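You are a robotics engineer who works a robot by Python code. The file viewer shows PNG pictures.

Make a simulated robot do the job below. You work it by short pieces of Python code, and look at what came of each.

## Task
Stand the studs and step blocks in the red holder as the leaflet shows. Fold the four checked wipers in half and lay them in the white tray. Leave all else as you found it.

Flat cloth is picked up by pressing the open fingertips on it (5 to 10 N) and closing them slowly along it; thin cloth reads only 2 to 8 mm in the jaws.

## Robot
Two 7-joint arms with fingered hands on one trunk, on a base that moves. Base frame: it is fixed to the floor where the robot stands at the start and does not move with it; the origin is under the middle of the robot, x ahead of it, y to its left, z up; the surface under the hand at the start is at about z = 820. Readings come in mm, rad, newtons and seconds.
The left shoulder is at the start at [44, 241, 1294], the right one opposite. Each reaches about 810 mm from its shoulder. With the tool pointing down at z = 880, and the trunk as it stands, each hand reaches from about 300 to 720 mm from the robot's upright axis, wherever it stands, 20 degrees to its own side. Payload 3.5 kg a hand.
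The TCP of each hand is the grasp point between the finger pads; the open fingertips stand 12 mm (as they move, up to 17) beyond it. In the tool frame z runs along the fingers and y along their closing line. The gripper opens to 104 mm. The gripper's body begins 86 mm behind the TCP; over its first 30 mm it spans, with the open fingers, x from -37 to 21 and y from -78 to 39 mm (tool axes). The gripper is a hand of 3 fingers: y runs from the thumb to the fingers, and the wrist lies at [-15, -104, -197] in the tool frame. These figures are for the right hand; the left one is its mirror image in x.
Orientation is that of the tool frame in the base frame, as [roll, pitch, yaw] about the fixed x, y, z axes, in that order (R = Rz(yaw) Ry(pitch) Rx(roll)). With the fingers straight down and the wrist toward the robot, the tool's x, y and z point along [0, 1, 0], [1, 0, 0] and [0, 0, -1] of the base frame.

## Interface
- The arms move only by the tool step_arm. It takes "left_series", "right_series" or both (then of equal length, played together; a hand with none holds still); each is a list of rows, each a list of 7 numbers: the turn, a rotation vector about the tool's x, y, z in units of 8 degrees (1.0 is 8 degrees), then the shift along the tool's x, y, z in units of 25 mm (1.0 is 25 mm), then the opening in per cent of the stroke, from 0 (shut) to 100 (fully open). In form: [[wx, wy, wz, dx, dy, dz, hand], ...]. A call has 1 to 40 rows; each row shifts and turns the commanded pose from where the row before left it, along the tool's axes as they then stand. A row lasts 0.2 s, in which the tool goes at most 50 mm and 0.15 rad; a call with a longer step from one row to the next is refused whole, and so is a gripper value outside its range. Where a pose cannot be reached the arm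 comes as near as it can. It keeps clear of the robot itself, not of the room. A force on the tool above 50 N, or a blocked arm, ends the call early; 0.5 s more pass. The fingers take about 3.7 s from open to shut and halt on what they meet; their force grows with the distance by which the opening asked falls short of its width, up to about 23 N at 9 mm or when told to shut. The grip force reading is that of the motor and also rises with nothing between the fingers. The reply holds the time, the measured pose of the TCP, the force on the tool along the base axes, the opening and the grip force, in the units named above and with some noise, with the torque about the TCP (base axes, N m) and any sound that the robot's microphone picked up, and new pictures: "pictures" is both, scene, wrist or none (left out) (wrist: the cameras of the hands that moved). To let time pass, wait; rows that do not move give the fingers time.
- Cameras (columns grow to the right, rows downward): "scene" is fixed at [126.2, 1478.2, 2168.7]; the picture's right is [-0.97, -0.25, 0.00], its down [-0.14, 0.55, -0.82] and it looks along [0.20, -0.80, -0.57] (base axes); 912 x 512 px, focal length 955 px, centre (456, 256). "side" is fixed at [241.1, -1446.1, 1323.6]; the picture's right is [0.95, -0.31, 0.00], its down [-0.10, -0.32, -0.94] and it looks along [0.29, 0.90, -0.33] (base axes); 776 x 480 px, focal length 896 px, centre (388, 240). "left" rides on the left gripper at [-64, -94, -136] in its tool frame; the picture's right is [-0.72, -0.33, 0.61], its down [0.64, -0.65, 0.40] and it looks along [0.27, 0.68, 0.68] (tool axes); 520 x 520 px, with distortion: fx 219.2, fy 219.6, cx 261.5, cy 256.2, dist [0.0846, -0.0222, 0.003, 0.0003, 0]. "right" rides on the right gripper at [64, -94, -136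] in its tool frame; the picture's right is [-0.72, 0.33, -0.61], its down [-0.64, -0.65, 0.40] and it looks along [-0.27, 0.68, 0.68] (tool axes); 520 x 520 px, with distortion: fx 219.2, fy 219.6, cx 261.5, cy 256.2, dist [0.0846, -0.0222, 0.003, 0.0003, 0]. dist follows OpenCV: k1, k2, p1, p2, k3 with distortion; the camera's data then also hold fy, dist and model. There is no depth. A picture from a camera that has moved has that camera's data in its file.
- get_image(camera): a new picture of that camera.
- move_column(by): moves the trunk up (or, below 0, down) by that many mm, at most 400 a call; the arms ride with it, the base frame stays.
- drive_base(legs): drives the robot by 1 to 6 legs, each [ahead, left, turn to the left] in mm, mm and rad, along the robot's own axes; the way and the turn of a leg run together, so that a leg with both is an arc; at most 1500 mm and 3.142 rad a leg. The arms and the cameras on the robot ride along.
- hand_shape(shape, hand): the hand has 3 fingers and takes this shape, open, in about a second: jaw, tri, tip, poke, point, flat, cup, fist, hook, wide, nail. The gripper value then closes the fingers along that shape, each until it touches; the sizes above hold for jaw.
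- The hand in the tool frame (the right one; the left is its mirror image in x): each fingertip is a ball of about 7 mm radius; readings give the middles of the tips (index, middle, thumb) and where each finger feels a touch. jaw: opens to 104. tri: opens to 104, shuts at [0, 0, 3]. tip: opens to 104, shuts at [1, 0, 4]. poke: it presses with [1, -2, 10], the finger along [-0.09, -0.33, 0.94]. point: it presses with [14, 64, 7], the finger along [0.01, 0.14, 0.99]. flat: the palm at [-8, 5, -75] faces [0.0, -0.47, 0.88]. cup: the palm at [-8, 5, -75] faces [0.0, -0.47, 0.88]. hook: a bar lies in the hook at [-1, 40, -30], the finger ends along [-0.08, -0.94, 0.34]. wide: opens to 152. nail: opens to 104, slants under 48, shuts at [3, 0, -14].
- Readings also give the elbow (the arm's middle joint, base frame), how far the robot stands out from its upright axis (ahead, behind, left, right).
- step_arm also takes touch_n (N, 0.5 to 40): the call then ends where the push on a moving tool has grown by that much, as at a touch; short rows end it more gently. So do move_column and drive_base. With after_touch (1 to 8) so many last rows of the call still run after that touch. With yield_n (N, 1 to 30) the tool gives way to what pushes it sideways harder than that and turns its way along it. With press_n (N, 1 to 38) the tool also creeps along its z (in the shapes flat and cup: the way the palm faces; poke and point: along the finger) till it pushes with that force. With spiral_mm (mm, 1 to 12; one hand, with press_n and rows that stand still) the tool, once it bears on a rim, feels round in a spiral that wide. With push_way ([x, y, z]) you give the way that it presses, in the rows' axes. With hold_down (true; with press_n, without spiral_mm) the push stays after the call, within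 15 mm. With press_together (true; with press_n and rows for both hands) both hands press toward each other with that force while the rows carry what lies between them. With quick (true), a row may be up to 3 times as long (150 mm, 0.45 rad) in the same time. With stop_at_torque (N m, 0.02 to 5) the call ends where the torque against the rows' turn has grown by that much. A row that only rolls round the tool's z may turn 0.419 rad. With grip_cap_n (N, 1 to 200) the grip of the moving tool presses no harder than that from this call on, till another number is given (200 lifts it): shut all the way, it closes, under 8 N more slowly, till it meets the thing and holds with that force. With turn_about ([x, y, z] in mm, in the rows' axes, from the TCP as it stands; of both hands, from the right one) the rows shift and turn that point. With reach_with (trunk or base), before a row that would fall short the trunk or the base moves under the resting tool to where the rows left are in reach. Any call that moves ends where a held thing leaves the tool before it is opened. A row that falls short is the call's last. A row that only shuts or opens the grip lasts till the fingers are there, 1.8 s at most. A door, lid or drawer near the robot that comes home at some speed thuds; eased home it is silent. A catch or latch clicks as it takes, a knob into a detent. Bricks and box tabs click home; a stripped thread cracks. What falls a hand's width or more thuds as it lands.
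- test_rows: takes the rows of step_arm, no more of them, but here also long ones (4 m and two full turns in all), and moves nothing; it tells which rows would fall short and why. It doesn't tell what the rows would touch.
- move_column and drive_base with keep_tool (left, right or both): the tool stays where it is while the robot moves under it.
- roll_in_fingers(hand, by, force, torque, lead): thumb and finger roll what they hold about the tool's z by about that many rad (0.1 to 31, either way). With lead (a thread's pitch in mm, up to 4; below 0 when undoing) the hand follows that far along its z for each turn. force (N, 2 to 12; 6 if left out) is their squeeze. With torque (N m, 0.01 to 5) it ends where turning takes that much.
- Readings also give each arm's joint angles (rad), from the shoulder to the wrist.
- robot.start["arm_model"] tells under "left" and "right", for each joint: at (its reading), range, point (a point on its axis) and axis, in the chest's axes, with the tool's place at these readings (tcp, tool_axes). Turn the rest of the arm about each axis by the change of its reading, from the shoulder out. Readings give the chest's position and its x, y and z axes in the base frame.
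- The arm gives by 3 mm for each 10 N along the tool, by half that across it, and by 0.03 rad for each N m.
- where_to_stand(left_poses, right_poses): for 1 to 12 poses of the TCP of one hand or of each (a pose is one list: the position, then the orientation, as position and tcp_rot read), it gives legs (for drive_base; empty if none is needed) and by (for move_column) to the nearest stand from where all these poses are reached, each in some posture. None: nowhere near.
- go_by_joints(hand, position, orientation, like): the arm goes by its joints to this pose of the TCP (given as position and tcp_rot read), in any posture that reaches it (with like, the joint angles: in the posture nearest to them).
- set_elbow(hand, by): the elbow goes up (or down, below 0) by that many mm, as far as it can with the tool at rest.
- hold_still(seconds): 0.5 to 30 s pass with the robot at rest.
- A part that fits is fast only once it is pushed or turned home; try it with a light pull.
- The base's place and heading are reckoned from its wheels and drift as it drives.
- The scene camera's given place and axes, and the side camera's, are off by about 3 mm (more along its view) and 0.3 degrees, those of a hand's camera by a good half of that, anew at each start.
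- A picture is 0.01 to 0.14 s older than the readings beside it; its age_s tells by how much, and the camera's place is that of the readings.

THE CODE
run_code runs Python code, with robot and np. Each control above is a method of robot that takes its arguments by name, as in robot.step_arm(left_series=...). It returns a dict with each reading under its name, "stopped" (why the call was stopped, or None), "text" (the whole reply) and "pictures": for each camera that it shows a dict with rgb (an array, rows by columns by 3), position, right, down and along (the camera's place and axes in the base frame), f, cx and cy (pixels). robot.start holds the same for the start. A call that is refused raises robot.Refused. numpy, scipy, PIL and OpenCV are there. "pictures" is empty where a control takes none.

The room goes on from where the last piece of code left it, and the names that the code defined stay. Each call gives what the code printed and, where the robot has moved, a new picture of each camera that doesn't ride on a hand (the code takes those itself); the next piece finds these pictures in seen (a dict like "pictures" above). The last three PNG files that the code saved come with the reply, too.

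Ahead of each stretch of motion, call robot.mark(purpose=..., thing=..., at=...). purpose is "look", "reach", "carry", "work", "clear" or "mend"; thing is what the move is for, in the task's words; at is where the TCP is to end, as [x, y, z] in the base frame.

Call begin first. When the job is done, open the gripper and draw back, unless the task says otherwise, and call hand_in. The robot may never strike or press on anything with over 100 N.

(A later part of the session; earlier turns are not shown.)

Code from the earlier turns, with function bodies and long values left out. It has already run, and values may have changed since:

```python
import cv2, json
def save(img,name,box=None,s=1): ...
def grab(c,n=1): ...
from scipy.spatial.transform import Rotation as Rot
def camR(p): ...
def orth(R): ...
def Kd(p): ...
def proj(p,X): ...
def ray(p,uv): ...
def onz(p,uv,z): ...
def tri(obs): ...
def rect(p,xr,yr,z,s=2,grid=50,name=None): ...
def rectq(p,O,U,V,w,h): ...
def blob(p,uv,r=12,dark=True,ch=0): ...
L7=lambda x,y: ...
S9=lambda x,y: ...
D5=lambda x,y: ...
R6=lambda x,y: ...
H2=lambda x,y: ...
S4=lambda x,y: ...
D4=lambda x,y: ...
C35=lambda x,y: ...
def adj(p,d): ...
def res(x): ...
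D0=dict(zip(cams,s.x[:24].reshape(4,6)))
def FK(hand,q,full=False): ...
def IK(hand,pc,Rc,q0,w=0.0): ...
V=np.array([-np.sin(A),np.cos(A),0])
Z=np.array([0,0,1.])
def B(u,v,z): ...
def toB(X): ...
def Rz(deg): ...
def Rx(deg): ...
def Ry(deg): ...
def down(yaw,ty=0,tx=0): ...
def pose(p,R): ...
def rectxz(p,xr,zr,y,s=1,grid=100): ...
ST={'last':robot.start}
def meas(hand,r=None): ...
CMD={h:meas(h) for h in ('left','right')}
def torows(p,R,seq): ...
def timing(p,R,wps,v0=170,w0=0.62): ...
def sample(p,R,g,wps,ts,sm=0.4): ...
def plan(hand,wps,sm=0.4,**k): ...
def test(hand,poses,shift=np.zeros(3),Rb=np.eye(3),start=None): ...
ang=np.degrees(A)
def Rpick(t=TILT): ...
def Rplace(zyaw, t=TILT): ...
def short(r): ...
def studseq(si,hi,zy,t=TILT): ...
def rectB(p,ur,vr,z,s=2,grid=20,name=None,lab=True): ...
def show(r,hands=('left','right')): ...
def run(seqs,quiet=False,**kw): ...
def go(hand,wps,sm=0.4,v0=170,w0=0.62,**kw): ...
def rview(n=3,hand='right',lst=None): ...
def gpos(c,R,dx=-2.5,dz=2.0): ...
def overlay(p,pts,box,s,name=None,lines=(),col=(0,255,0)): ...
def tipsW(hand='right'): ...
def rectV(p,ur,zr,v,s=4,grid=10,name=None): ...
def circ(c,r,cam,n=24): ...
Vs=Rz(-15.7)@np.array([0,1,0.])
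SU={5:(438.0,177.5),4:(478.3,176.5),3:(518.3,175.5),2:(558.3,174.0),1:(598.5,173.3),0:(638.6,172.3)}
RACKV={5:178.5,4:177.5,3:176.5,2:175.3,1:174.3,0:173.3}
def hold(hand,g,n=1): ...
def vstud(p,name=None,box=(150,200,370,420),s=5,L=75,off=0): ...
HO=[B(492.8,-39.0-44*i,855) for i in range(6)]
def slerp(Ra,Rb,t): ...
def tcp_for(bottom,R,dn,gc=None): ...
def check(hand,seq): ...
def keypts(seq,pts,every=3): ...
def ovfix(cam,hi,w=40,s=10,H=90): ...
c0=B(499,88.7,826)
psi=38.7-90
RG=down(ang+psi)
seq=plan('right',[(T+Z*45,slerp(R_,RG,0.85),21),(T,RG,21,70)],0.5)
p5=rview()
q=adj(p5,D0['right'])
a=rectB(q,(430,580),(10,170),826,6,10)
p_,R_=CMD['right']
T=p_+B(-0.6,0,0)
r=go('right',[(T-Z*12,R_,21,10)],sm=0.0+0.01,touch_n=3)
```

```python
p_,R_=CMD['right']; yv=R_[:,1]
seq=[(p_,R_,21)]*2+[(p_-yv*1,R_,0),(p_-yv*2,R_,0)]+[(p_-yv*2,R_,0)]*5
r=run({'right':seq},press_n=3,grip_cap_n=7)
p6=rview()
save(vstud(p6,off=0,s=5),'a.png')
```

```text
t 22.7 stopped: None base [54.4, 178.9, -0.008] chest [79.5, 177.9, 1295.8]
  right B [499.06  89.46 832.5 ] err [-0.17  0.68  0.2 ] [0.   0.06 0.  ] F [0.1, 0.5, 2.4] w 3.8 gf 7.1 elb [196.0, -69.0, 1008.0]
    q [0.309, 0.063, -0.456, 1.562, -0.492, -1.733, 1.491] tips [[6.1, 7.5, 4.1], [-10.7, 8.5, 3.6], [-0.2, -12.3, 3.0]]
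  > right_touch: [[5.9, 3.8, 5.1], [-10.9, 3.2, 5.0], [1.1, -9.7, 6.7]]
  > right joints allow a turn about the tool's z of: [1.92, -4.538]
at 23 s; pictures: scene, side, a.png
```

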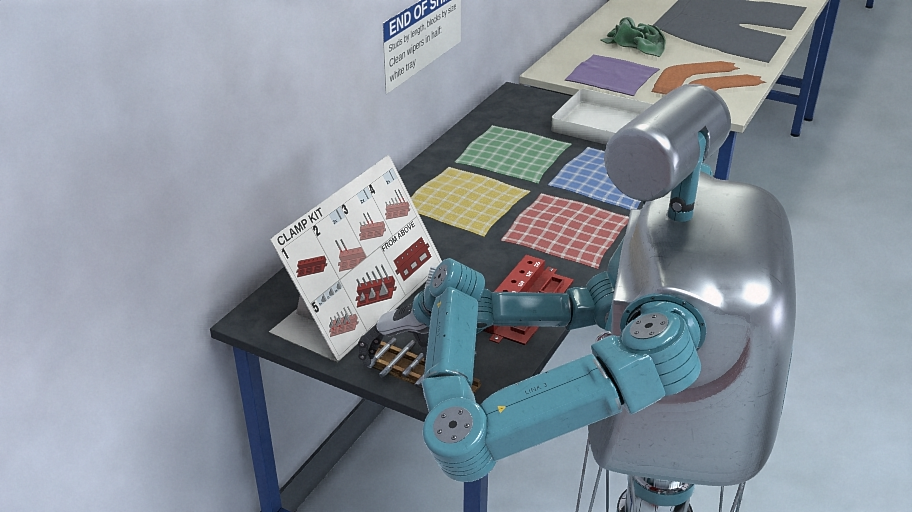

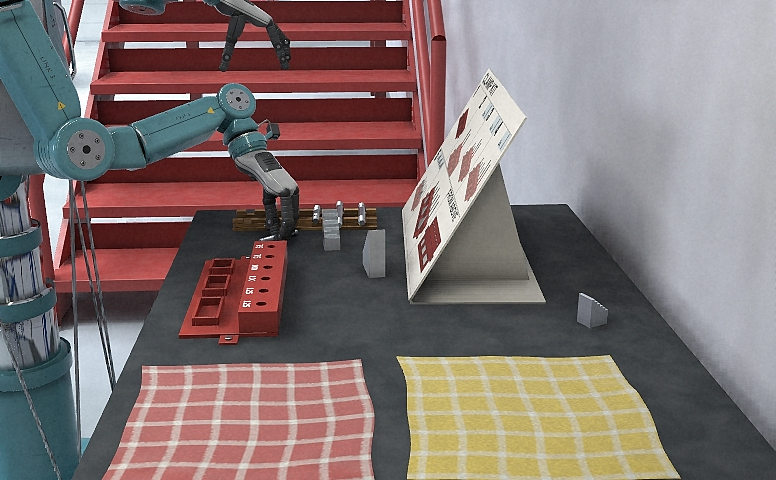

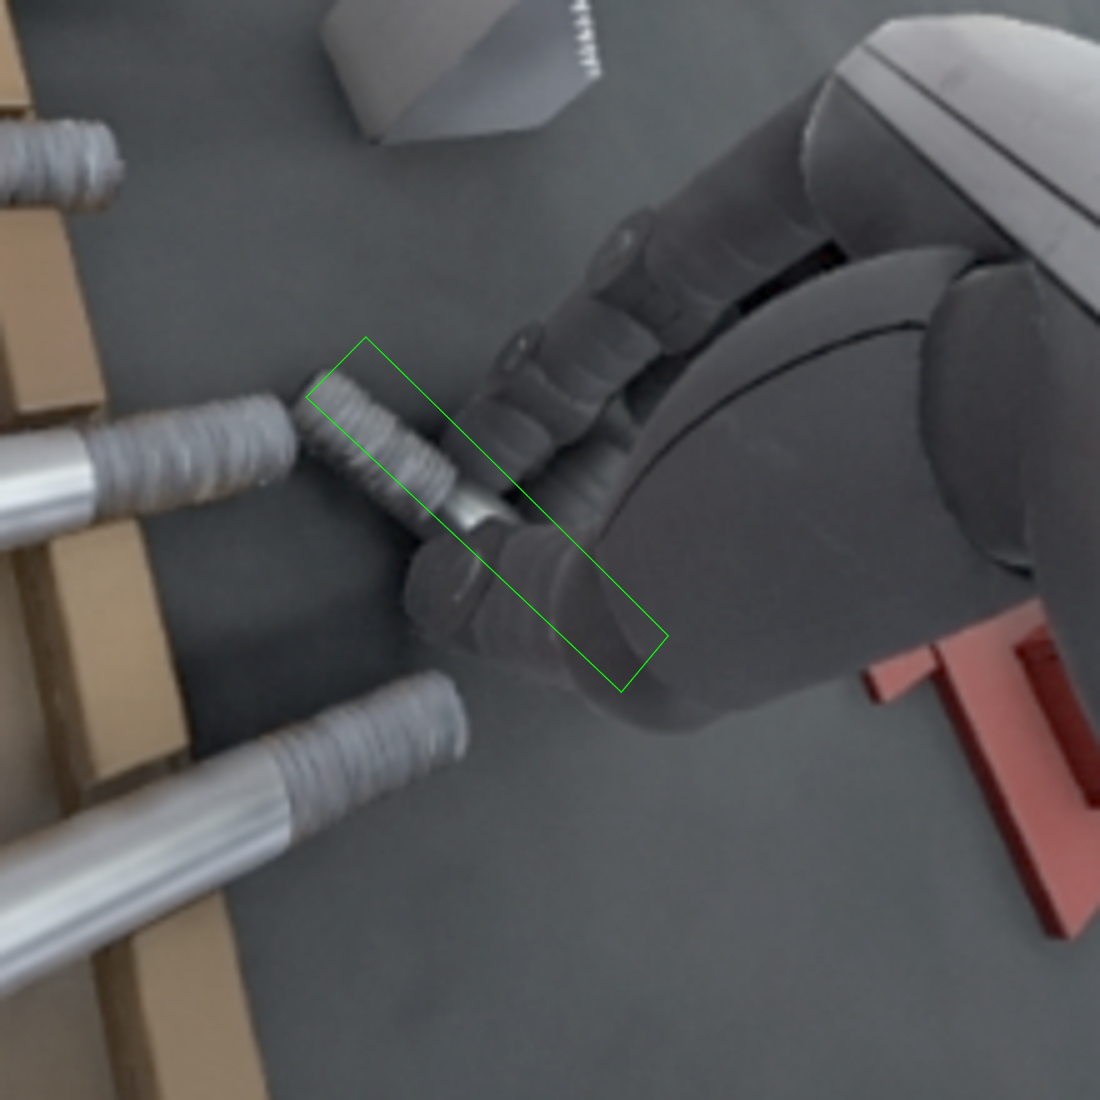

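```python
def tt(r,h='right'): print(r['time'],r['stopped'],'w',r[h+'_gripper_width'],'gf',r[h+'_grasp_force'],'tips',r[h+'_fingertips'],'touch',r.get(h+'_touch'),'F',r[h+'_contact_force'])
p_,R_=CMD['right']
r=go('right',[(p_+Z*12,R_,0,25)],sm=0.2,quiet=True); tt(r)
p7=rview(2)
if not r['stopped']:
    for i in range(2):
        r=robot.hold_still(seconds=1.0); ST['last']=r; tt(r)
p8=rview(2)
save(np.hstack([vstud(x,off=0,s=4,box=(190,250,330,390)) for x in (p6,p7,p8)]),'a.png')
```

```text
23.8 None w 3.5 gf 7.2 tips [[6.1, 7.5, 4.1], [-10.7, 8.5, 3.6], [-0.2, -12.3, 3.0]] touch [[6.3, 3.9, 4.1], [-11.4, 2.8, 4.8], [-0.6, -8.1, 4.1]] F [0.2, 0.4, -1.5]
24.8 None w 3.5 gf 6.9 tips [[6.1, 7.5, 4.1], [-10.7, 8.5, 3.6], [-0.2, -12.3, 3.0]] touch [[6.0, 3.4, 4.4], [-10.8, 3.7, 5.4], [-0.6, -8.1, 4.7]] F [0.5, 0.4, -1.4]
25.8 None w 3.5 gf 7.3 tips [[6.1, 7.5, 4.1], [-10.7, 8.5, 3.6], [-0.2, -12.3, 3.0]] touch [[5.5, 4.6, 4.8], [-11.0, 3.7, 4.4], [-0.2, -8.4, 4.8]] F [0.2, 0.3, -1.4]
at 26 s; pictures: scene, side, a.png
```

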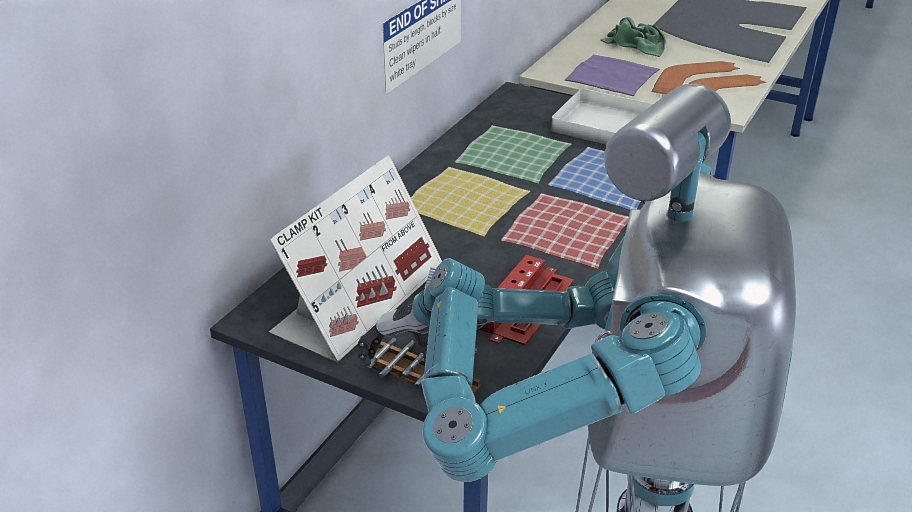

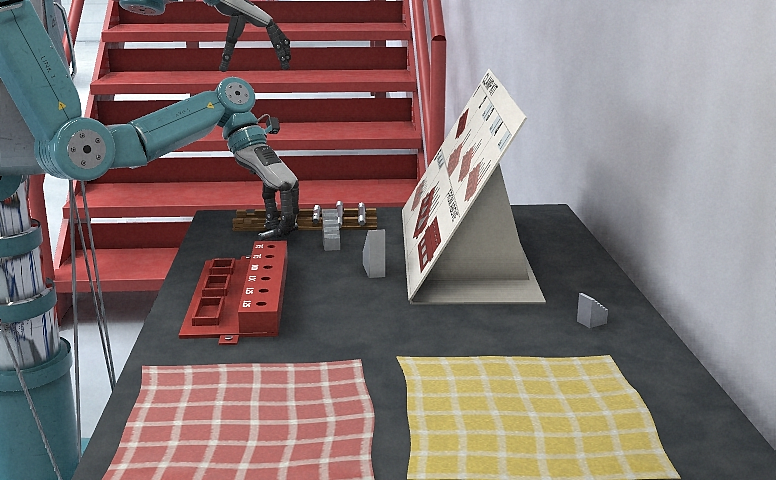

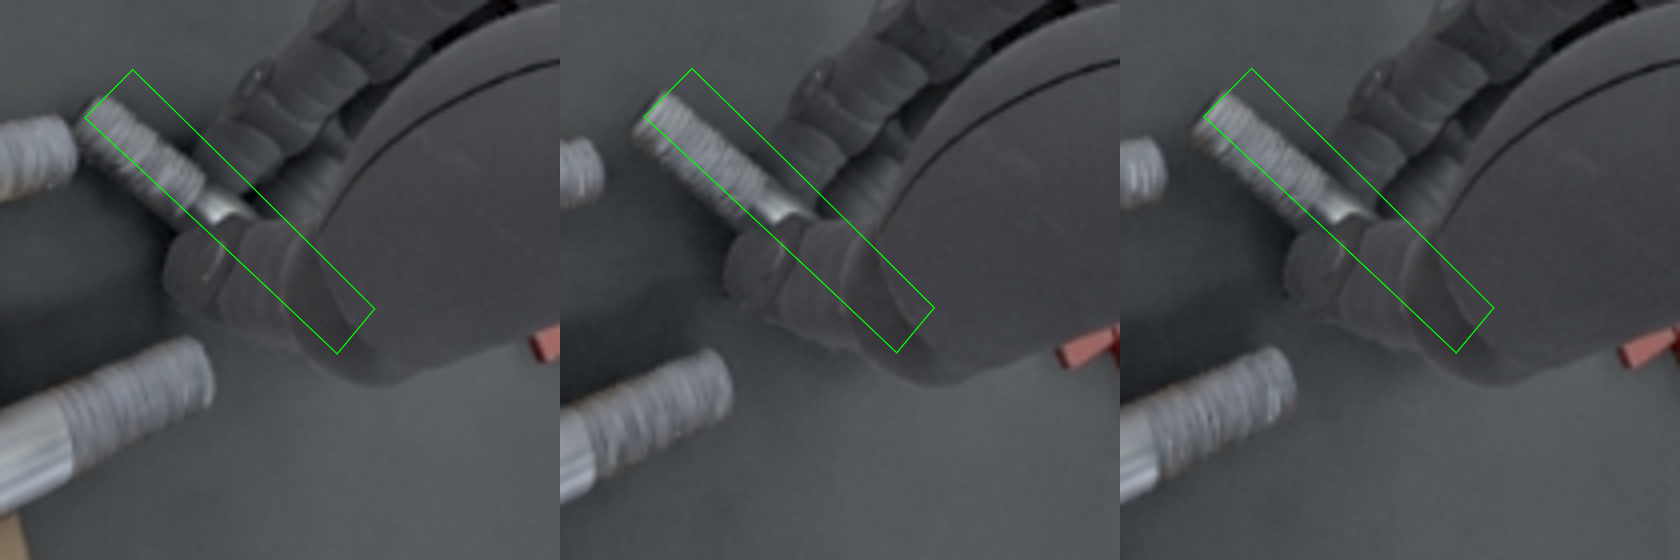

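```python
def Rup(ax,zy):
    ax=np.array(ax,float); ax/=np.linalg.norm(ax)
    h=np.array([0,0,1.])-ax*ax[2]; h/=np.linalg.norm(h)
    Tt=np.array([ax,np.cross(h,ax),h]).T
    z=np.array([np.cos(np.radians(zy)),np.sin(np.radians(zy)),0]); W=np.array([Z,np.cross(z,Z),z]).T
    return W@Tt.T
g=lambda x:cv2.cvtColor(x['rgb'],cv2.COLOR_RGB2GRAY).astype(np.float32)
def shift_in(pa,pb,box=(205,270,245,308)):
    a=g(pa)[box[1]:box[3],box[0]:box[2]]; b=g(pb)[box[1]:box[3],box[0]:box[2]]
    W=np.eye(2,3,dtype=np.float32); cc,W=cv2.findTransformECC(a,b,W,cv2.MOTION_TRANSLATION,(3,100,1e-6),None,1); return W[:,2],cc
print(shift_in(p7,p8))
AX=np.array([1,-0.02,0.]); AX/=np.linalg.norm(AX); GC=np.array([-2.3,-2.2,5.8])
RPL=Rup(AX,28); T=tcp_for(HO[0]+Z*12,RPL,35)
robot.mark(purpose='carry',thing='first 75 mm stud',at=list(map(float,HO[0]+Z*22)))
p_,R_=CMD['right']
mid=B(492,45,915)
seq=plan('right',[(p_+Z*35,R_,0,70),(mid,slerp(R_,RPL,0.5),0)],0.6,w0=0.5); check('right',seq)
r=run({'right':seq},quiet=True); tt(r)
p9=rview(2)
save(np.hstack([vstud(x,off=-2.5,s=5,box=(190,250,330,390)) for x in (p8,p9)]),'a.png')
```

```text
(array([ 0.05, -0.01], dtype=float32), 0.9980289663598322)
14 rows: every row is in reach
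29.0 None w 3.5 gf 7.2 tips [[6.7, 6.7, 4.3], [-11.5, 9.5, 2.2], [-0.1, -13.6, 3.8]] touch [[7.5, 2.9, 5.7], [-12.2, 3.4, 5.4], [-0.2, -7.7, 4.8]] F [-0.2, 0.6, -1.2]
at 29 s; pictures: scene, side, a.png
```

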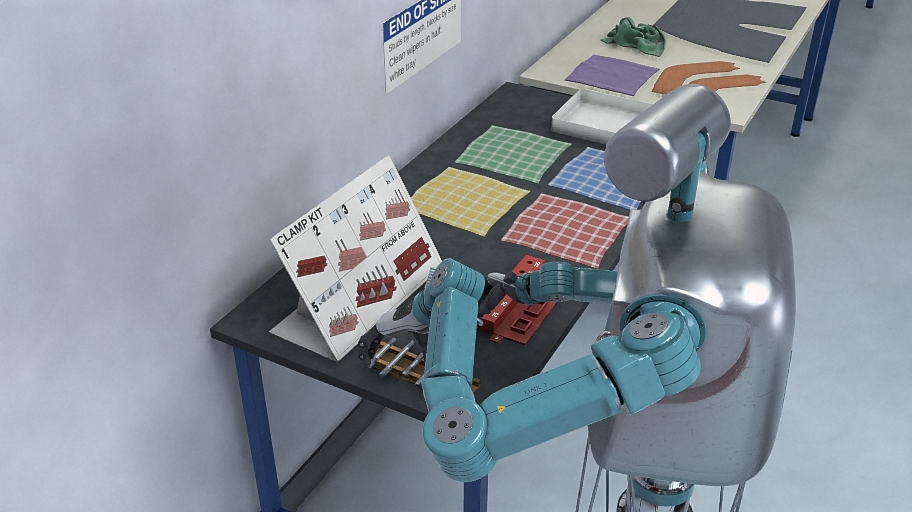

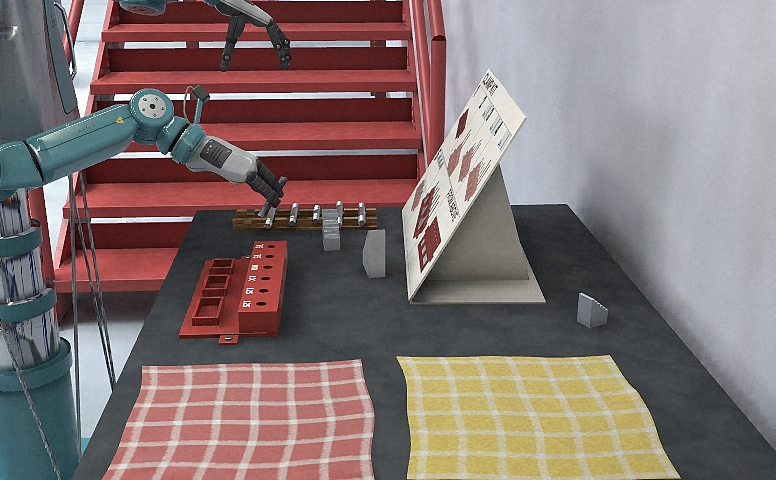

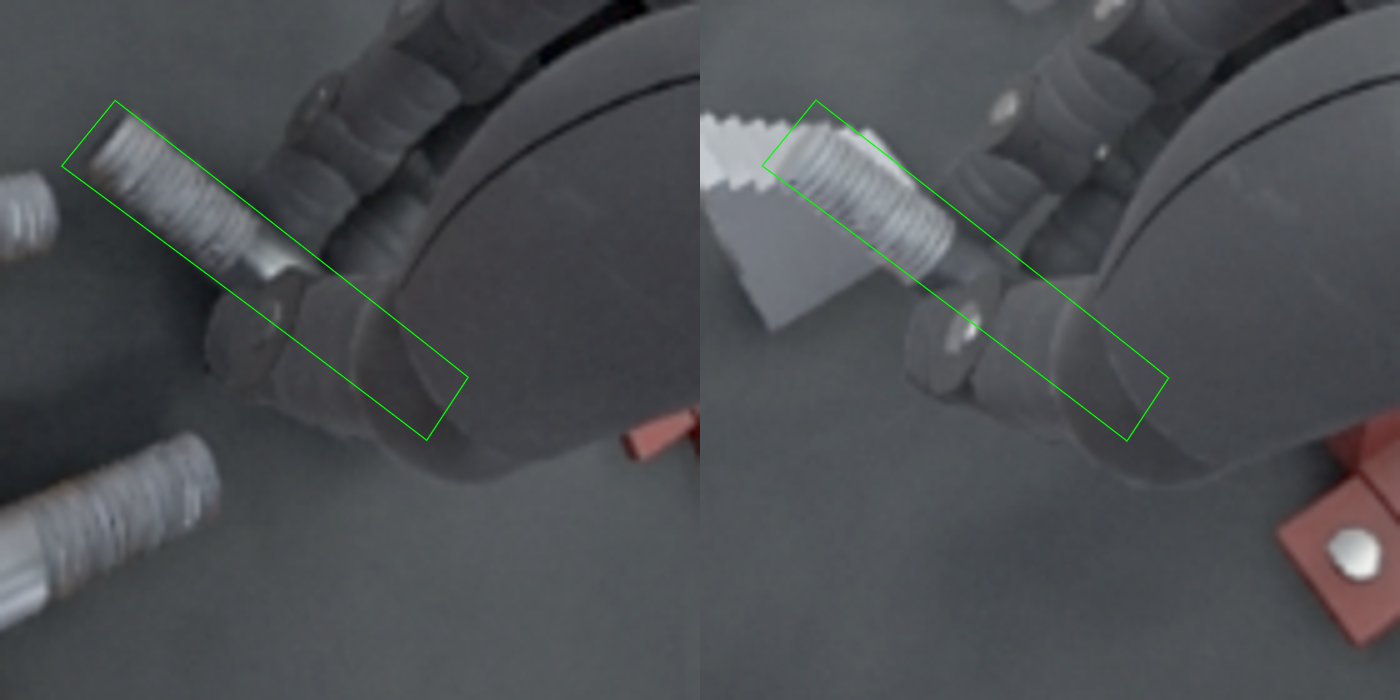

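```python
GC=np.array([-2.3,-2.5,6.5]); T=tcp_for(HO[0]+Z*8,RPL,38)
seq=plan('right',[(T+Z*14,RPL,0),(T,RPL,0,40)],0.6,w0=0.5); check('right',seq)
r=run({'right':seq},quiet=True); tt(r)
p10=rview(2); sd_=adj(grab('side',3),D0['side']); sc_=adj(grab('scene',2),D0['scene'])
save(np.hstack([vstud(x,off=0.5,s=5,box=(190,250,330,390)) for x in (p9,p10)]),'a.png')
save(p10,'b.png',s=2)
save(np.hstack([ovfix(sd_,0),ovfix(sc_,0)]),'c.png')
show(r,('right',))
```

```text
13 rows: every row is in reach
32.0 None w 2.9 gf 7.6 tips [[6.7, 6.7, 4.3], [-11.5, 8.5, 2.6], [-0.1, -13.6, 3.8]] touch [[6.0, 3.5, 5.4], [-11.2, 2.6, 4.0], [0.4, -7.8, 4.6]] F [-0.4, 2.3, -1.6]
t 32.0 stopped: None base [54.4, 178.9, -0.008] chest [79.8, 177.9, 1295.9]
  right B [489.54 -45.48 903.  ] err [-0.23 -0.16 -0.25] [-0.41 -0.19  0.03] F [-0.4, 2.3, -1.6] w 2.9 gf 7.6 elb [6.0, -62.0, 1006.0]
    q [-0.333, -0.038, 0.377, 1.632, -0.56, 0.387, 2.222] tips [[6.7, 6.7, 4.3], [-11.5, 8.5, 2.6], [-0.1, -13.6, 3.8]]
  > right_touch: [[6.0, 3.5, 5.4], [-11.2, 2.6, 4.0], [0.4, -7.8, 4.6]]
  > right joints allow a turn about the tool's z of: [1.571, -0.175]
at 32 s; pictures: scene, side, a.png, b.png, c.png
```

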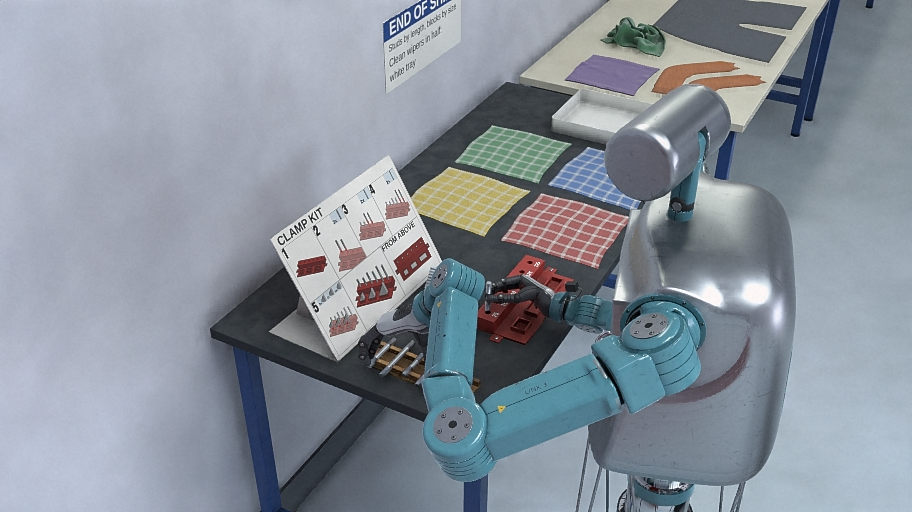

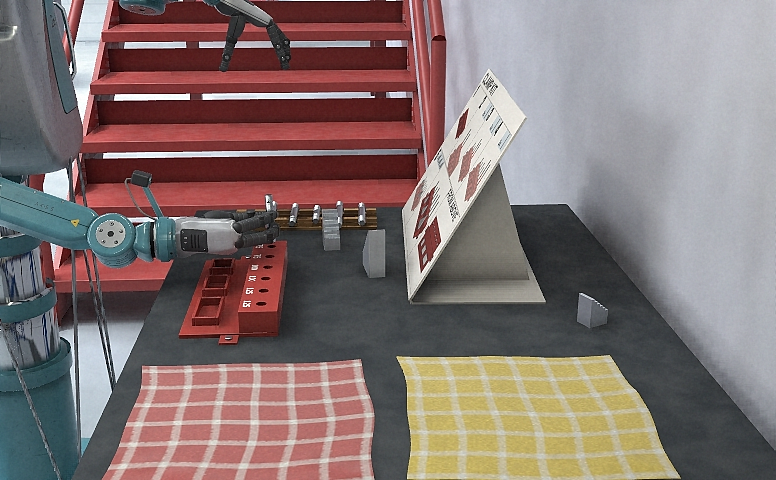

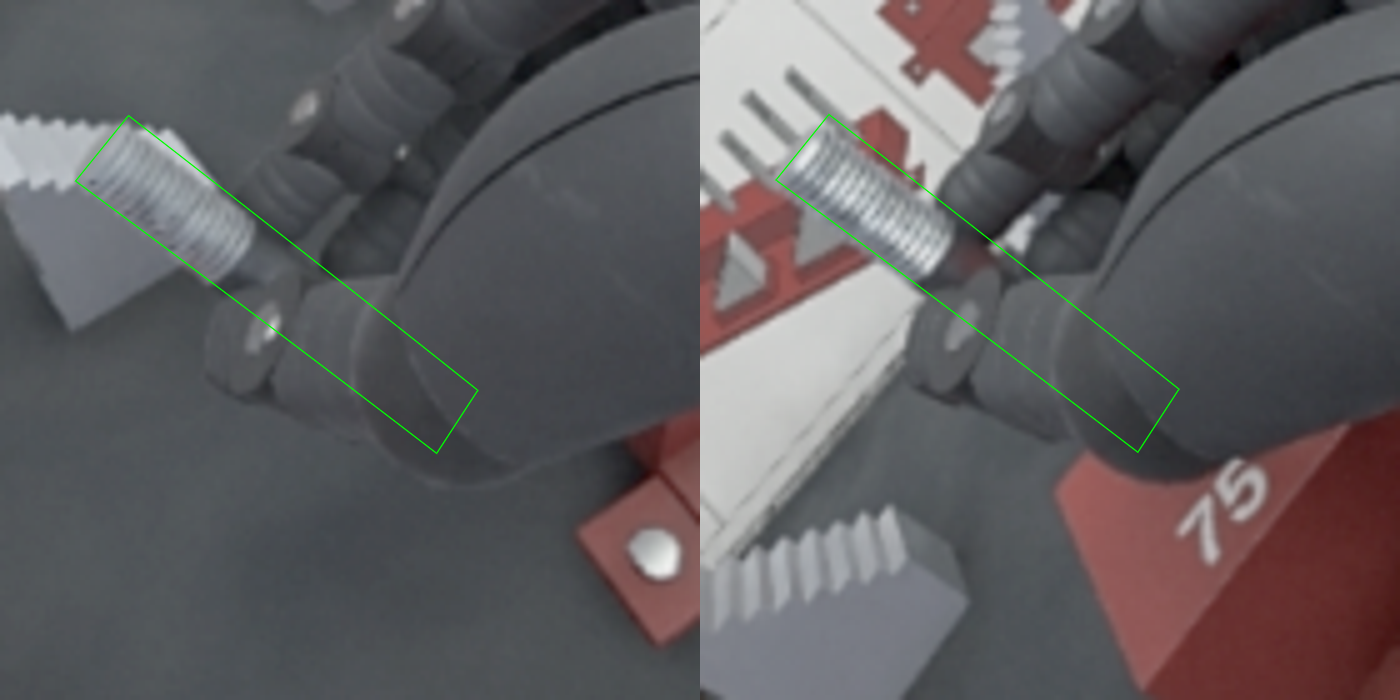

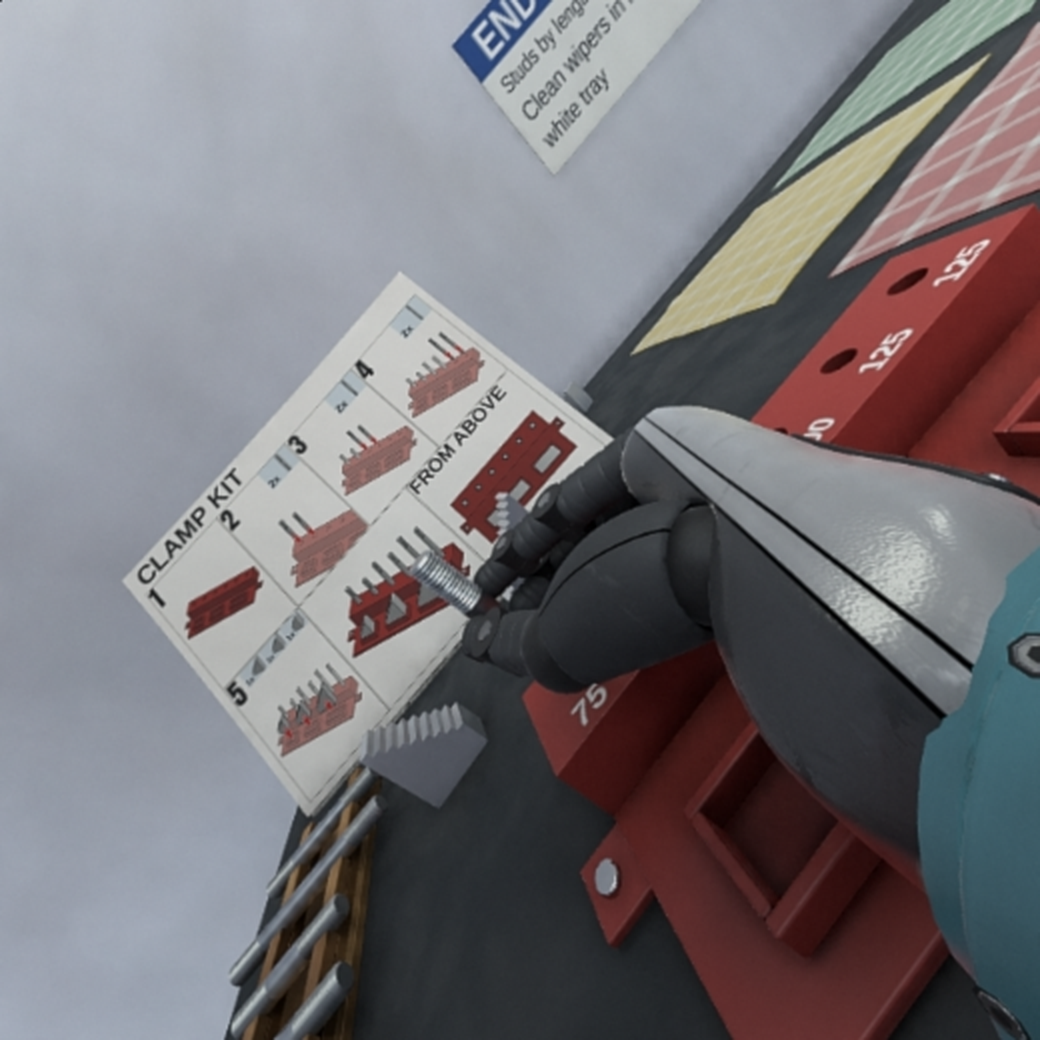

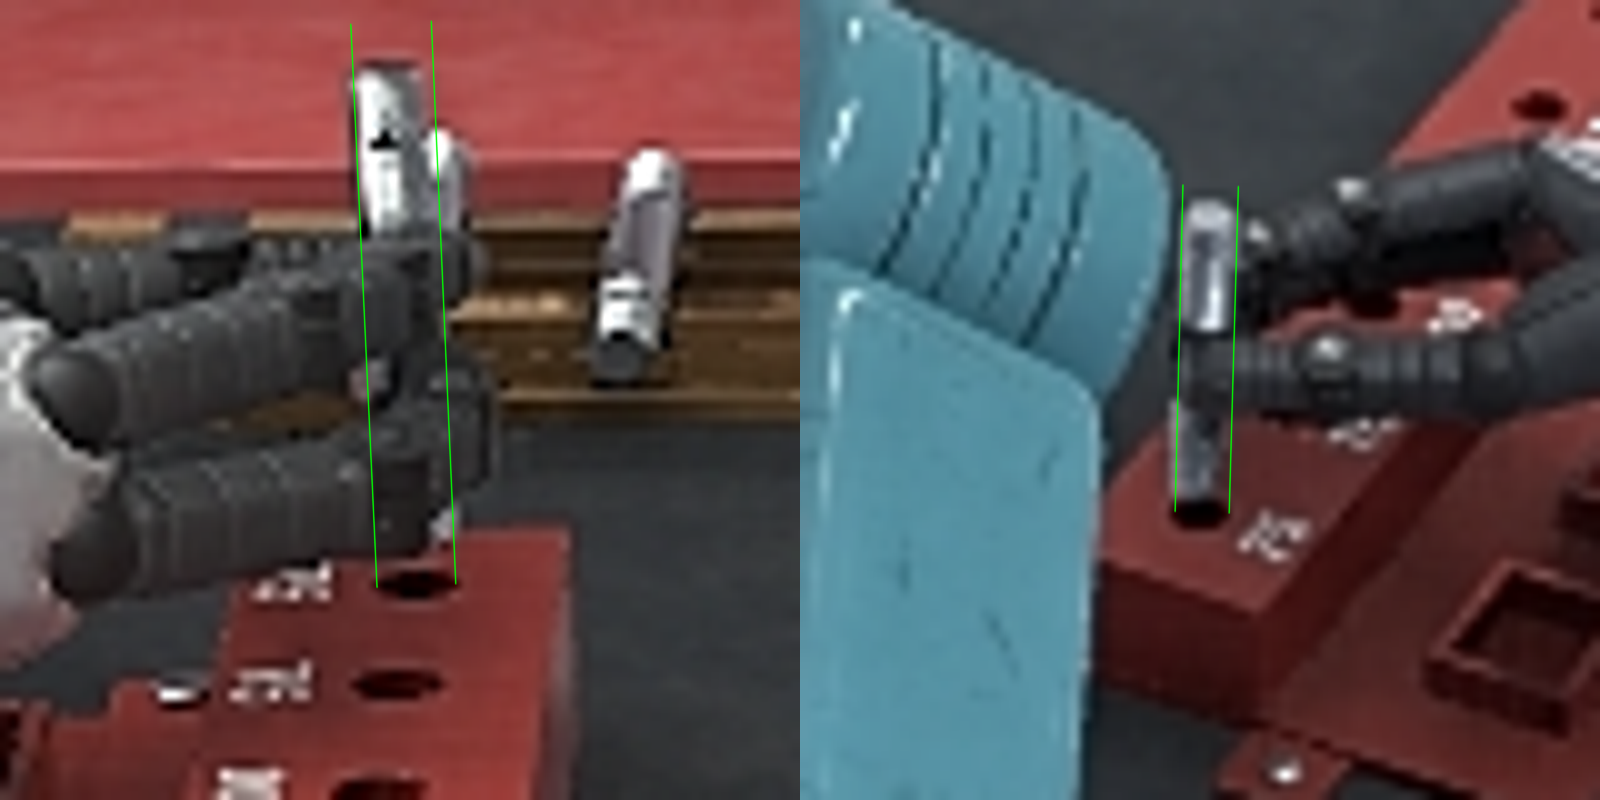

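```python
q=adj(p10,D0['right'])
for uv in [(524,697),(558,778),(839,360),(908,281)]: print(toB(onz(q,np.array(uv)/2,855)))
save(rectB(q,(440,540),(-300,20),855,4,10),'a.png')
```

```text
[514.69 -14.04 855.  ]
[465.14 -13.41 855.  ]
[ 494.17 -215.98  855.  ]
[ 493.71 -259.9   855.  ]
at 32 s; pictures: a.png
```

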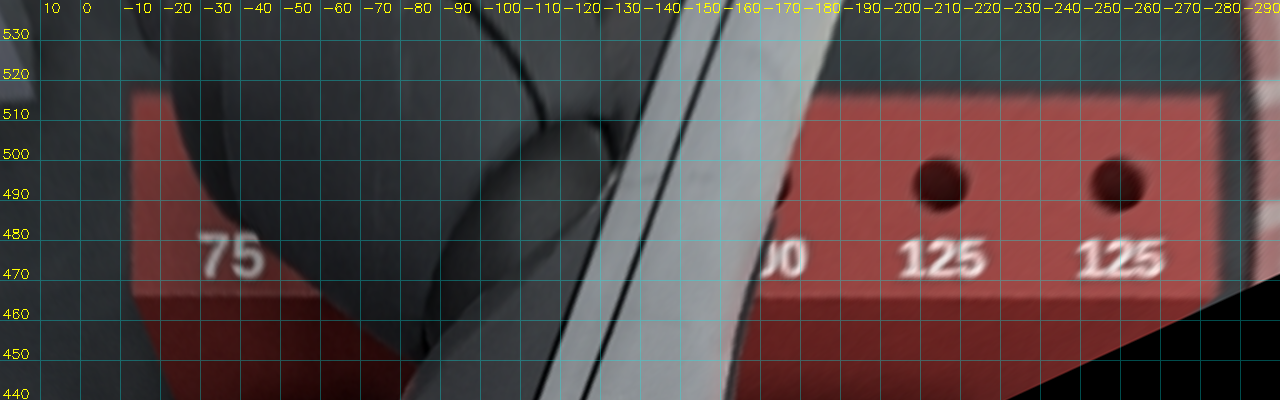

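```python
p_,R_=CMD['right']; T=p_+B(-0.3,0.8,0)
r=go('right',[(T-Z*3,R_,0,20),(T-Z*22,R_,0,20)],sm=0.2,touch_n=3.5); tt(r)
sd_=adj(grab('side',2),D0['side']); sc_=adj(grab('scene',2),D0['scene'])
save(np.hstack([ovfix(sd_,0),ovfix(sc_,0)]),'c.png')
```

```text
t 33.9 stopped: None base [54.4, 178.9, -0.008] chest [79.7, 177.8, 1295.9]
  right B [488.98 -45.32 880.2 ] err [-0.64 -0.71 -1.05] [-0.41 -0.19  0.15] F [-0.5, 1.8, -1.4] w 2.9 gf 7.1 elb [16.0, -64.0, 1003.0]
    q [-0.3, -0.031, 0.377, 1.52, -0.476, 0.456, 2.124] tips [[6.7, 6.7, 4.3], [-11.5, 8.5, 2.6], [-0.1, -13.6, 3.8]]
  > right_touch: [[6.7, 2.6, 5.0], [-11.8, 2.4, 4.8], [0.2, -7.9, 4.6]]
  > right joints allow a turn about the tool's z of: [1.571, -1.396]
33.9 None w 2.9 gf 7.1 tips [[6.7, 6.7, 4.3], [-11.5, 8.5, 2.6], [-0.1, -13.6, 3.8]] touch [[6.7, 2.6, 5.0], [-11.8, 2.4, 4.8], [0.2, -7.9, 4.6]] F [-0.5, 1.8, -1.4]
at 34 s; pictures: scene, side, c.png
```

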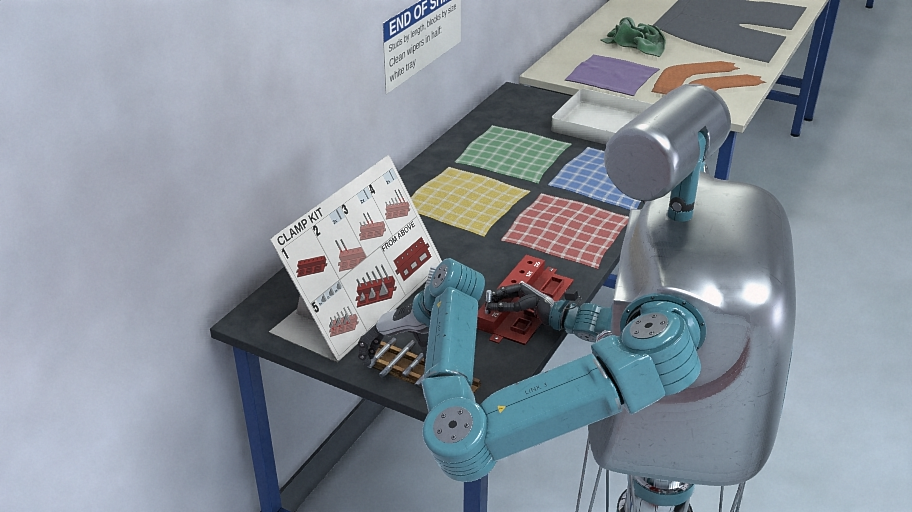

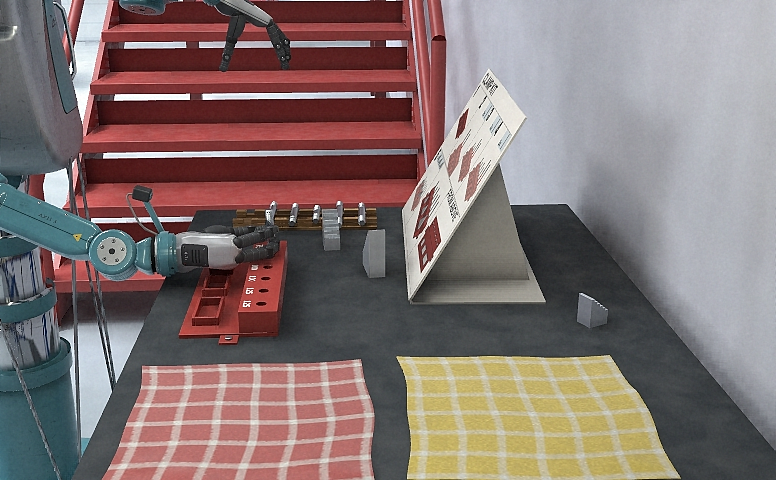

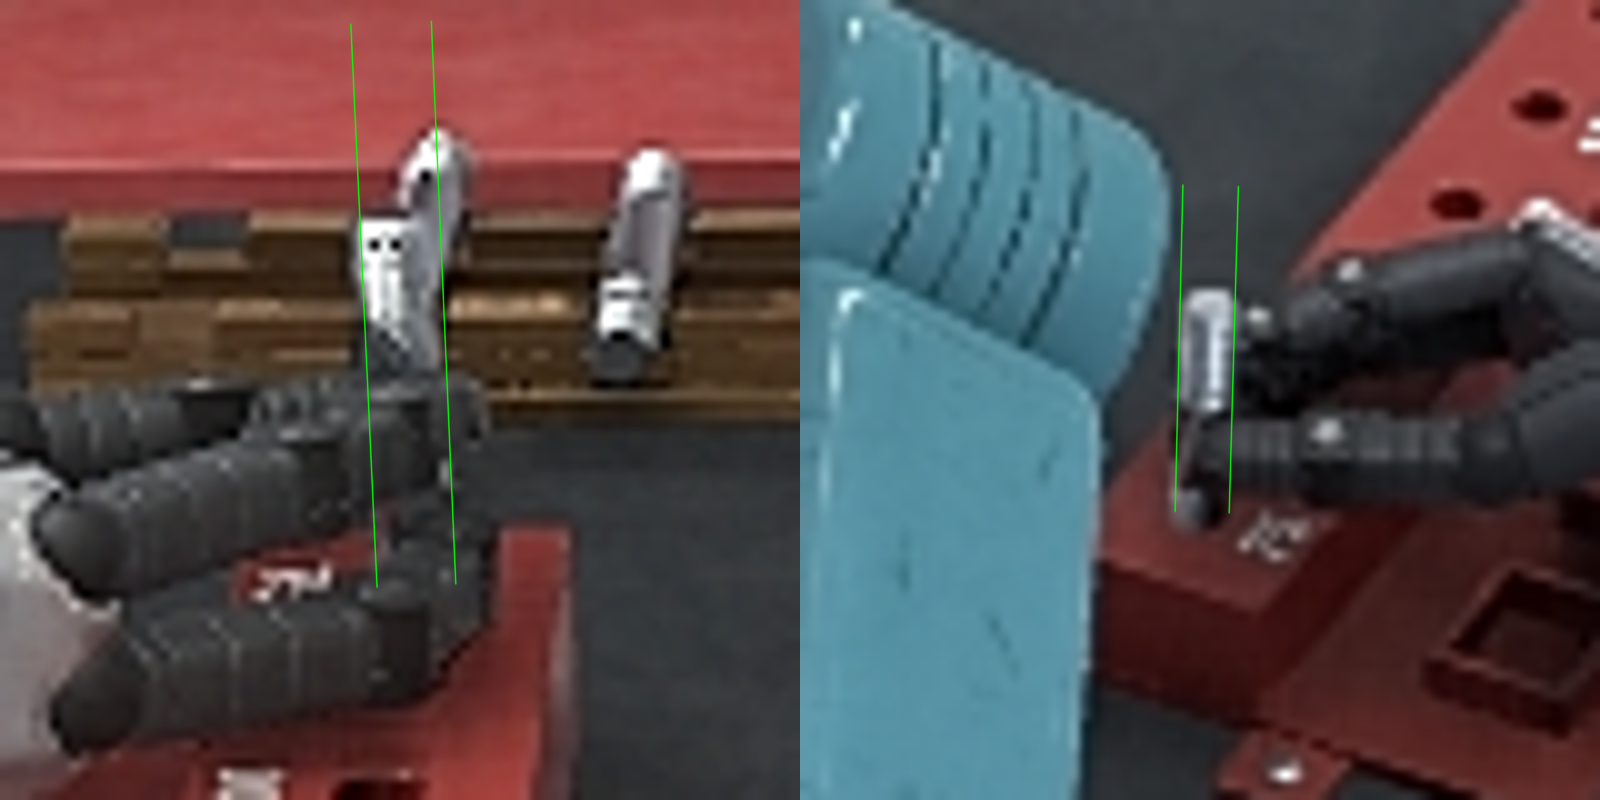

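```python
def Rroll(deg): return Rot.from_rotvec(-np.radians(deg)*Vs).as_matrix()@down(-15.7)
def release_and_next(si,roll,ysh,top,gv):
    p_,R_=CMD['right']
    robot.mark(purpose='clear',thing='stud in the holder',at=list(map(float,p_-R_[:,2]*25+Z*20)))
    r=run({'right':hold('right',21,1)},quiet=True); tt(r)
    RG=Rroll(roll); gp=B(SU[si][0],gv,838.3)-RG@np.array([-2.3,ysh,3.0])
    w1=p_-R_[:,2]*25+Z*15; w2=w1.copy(); w2[2]=max(top+35,w1[2]+10); w2=w2+V*5
    w3=gp+Z*75
    wm=0.45*w2+0.55*w3; wm[2]=max(w2[2],w3[2])+8
    seq=plan('right',[(w1,R_,21,80),(w2,slerp(R_,RG,0.08),21,130),(wm,slerp(R_,RG,0.62),20),(gp+Z*45,RG,20),(gp+Z*20,RG,20,80),(gp,RG,20,40)],0.4)
    return seq,gp
seq,gp=release_and_next(2,6,1.5,900,RACKV[2]+1.5)
check('right',seq); keypts(seq,[(0,0,0),(-11,45,-35),(-15,-71,-153),(64,-94,-136)],2)
sd_=adj(grab('side',2),D0['side']); sc_=adj(grab('scene',2),D0['scene'])
save(np.hstack([ovfix(sd_,0),ovfix(sc_,0)]),'c.png')
```

```text
35.2 None w 21.1 gf 0.0 tips [[7.1, 18.0, 4.4], [-10.8, 18.7, 3.7], [0.1, -18.7, 3.8]] touch None F [-0.6, 2.0, -0.9]
22 rows: every row is in reach
0 [487. -47. 883.] [ 491. -104.  872.] [326. -98. 870.] [324. -70. 949.]
2 [473. -58. 904.] [ 478. -115.  894.] [ 312. -111.  894.] [311. -82. 972.]
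4 [475. -44. 935.] [ 484. -102.  934.] [ 319. -107.  944.] [ 320.  -65. 1017.]
6 [488. -10. 938.] [501. -65. 948.] [338. -80. 974.] [ 341.  -23. 1036.]
8 [501.  25. 940.] [520. -25. 961.] [ 361.  -46. 1004.] [ 363.   23. 1052.]
10 [513.  61. 942.] [538.  17. 971.] [ 386.   -5. 1032.] [ 385.   73. 1064.]
12 [527.  99. 929.] [558.  65. 964.] [ 414.   46. 1043.] [ 408.  129. 1057.]
14 [542. 140. 907.] [579. 116. 946.] [ 442.  105. 1039.] [ 430.  188. 1036.]
16 [555. 174. 884.] [595. 161. 923.] [ 466.  158. 1027.] [ 448.  238. 1010.]
18 [557. 179. 858.] [597. 167. 897.] [ 470.  166. 1002.] [450. 245. 983.]
20 [557. 179. 843.] [597. 167. 883.] [470. 166. 988.] [450. 245. 969.]
21 [557. 179. 841.] [597. 167. 881.] [470. 166. 986.] [450. 245. 967.]
at 35 s; pictures: scene, side, c.png
```

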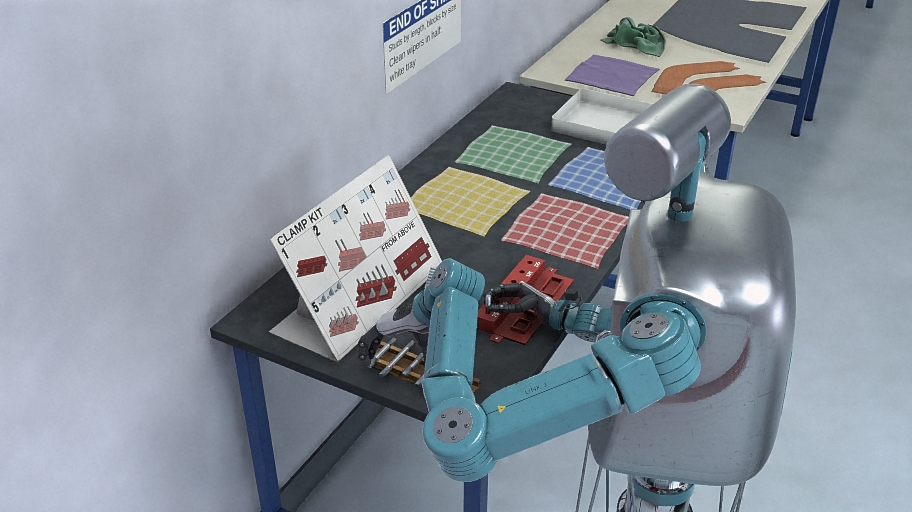

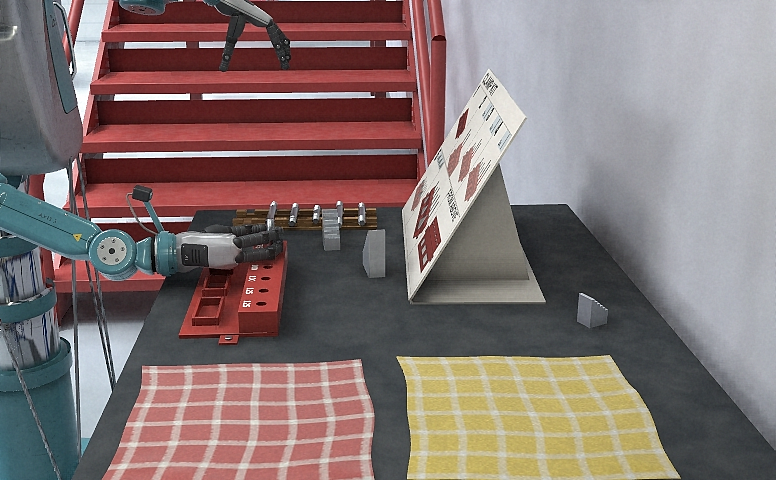

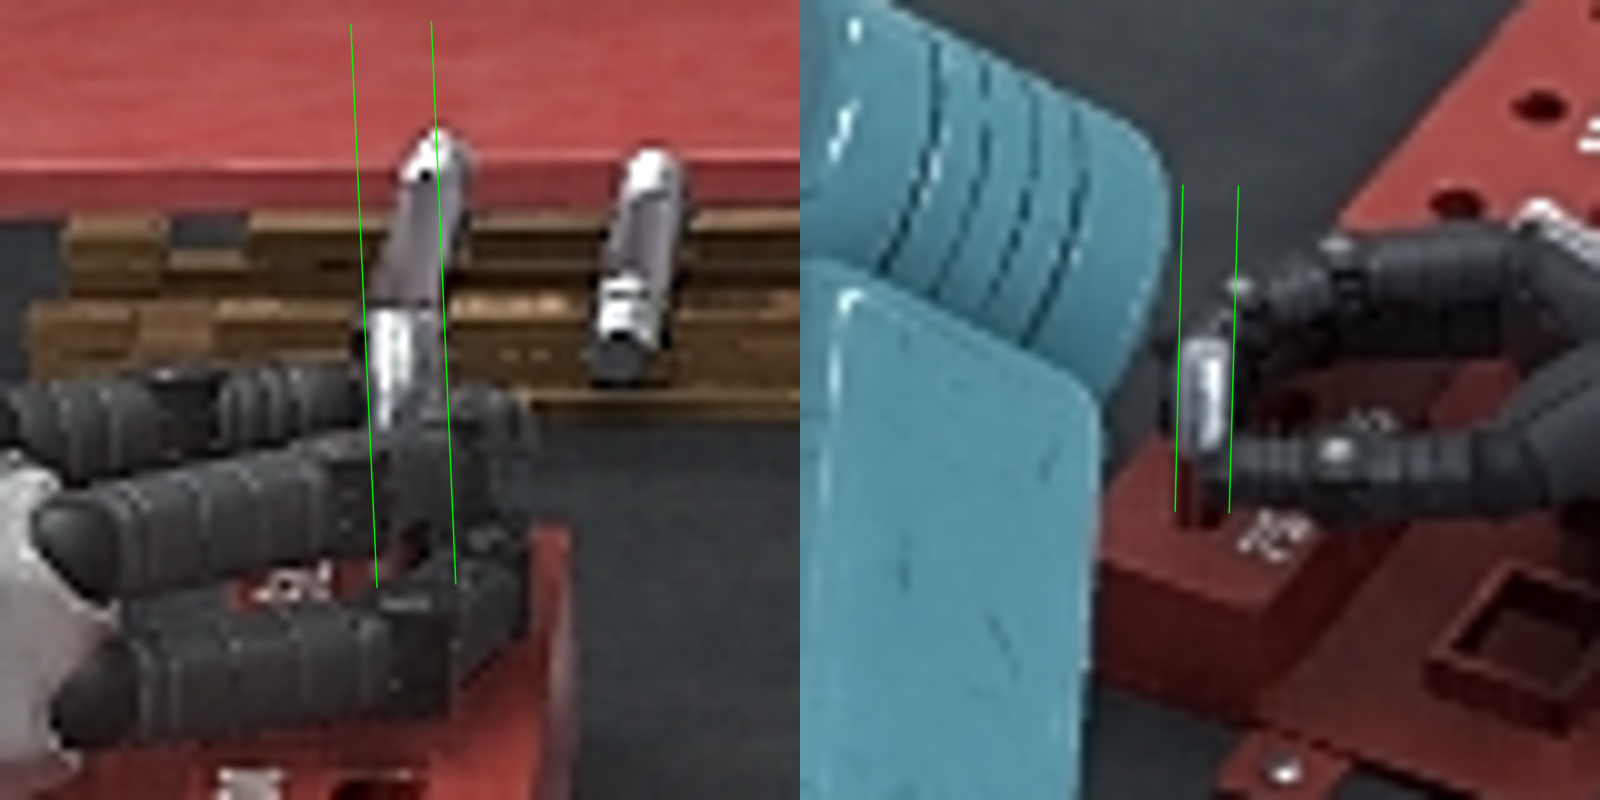

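```python
robot.mark(purpose='reach',thing='second 75 mm stud',at=list(map(float,gp)))
r=run({'right':seq}); 
pa=rview(2)
AX=np.array([1.,0,0]); GC=np.array([-2.3,1.5,3.0])
save(vstud(pa,off=2.8,s=5),'a.png')
```

```text
t 40.2 stopped: None base [54.4, 178.9, -0.008] chest [79.6, 177.8, 1295.4]
  right B [556.92 178.31 840.2 ] err [ 0.16 -0.89 -0.93] [ 0.18 -0.42  0.12] F [-0.3, -0.2, 2.3] w 22.4 gf 0.1 elb [255.0, -135.0, 1045.0]
    q [0.565, 0.314, -0.899, 1.491, -0.106, -1.262, 1.175] tips [[6.4, 16.6, 2.6], [-10.8, 18.7, 3.7], [0.5, -17.9, 3.5]]
  > right_touch: [-, -, [4.2, -21.9, 12.2]]
  > right joints allow a turn about the tool's z of: [1.571, -2.269]
at 40 s; pictures: scene, side, a.png
```

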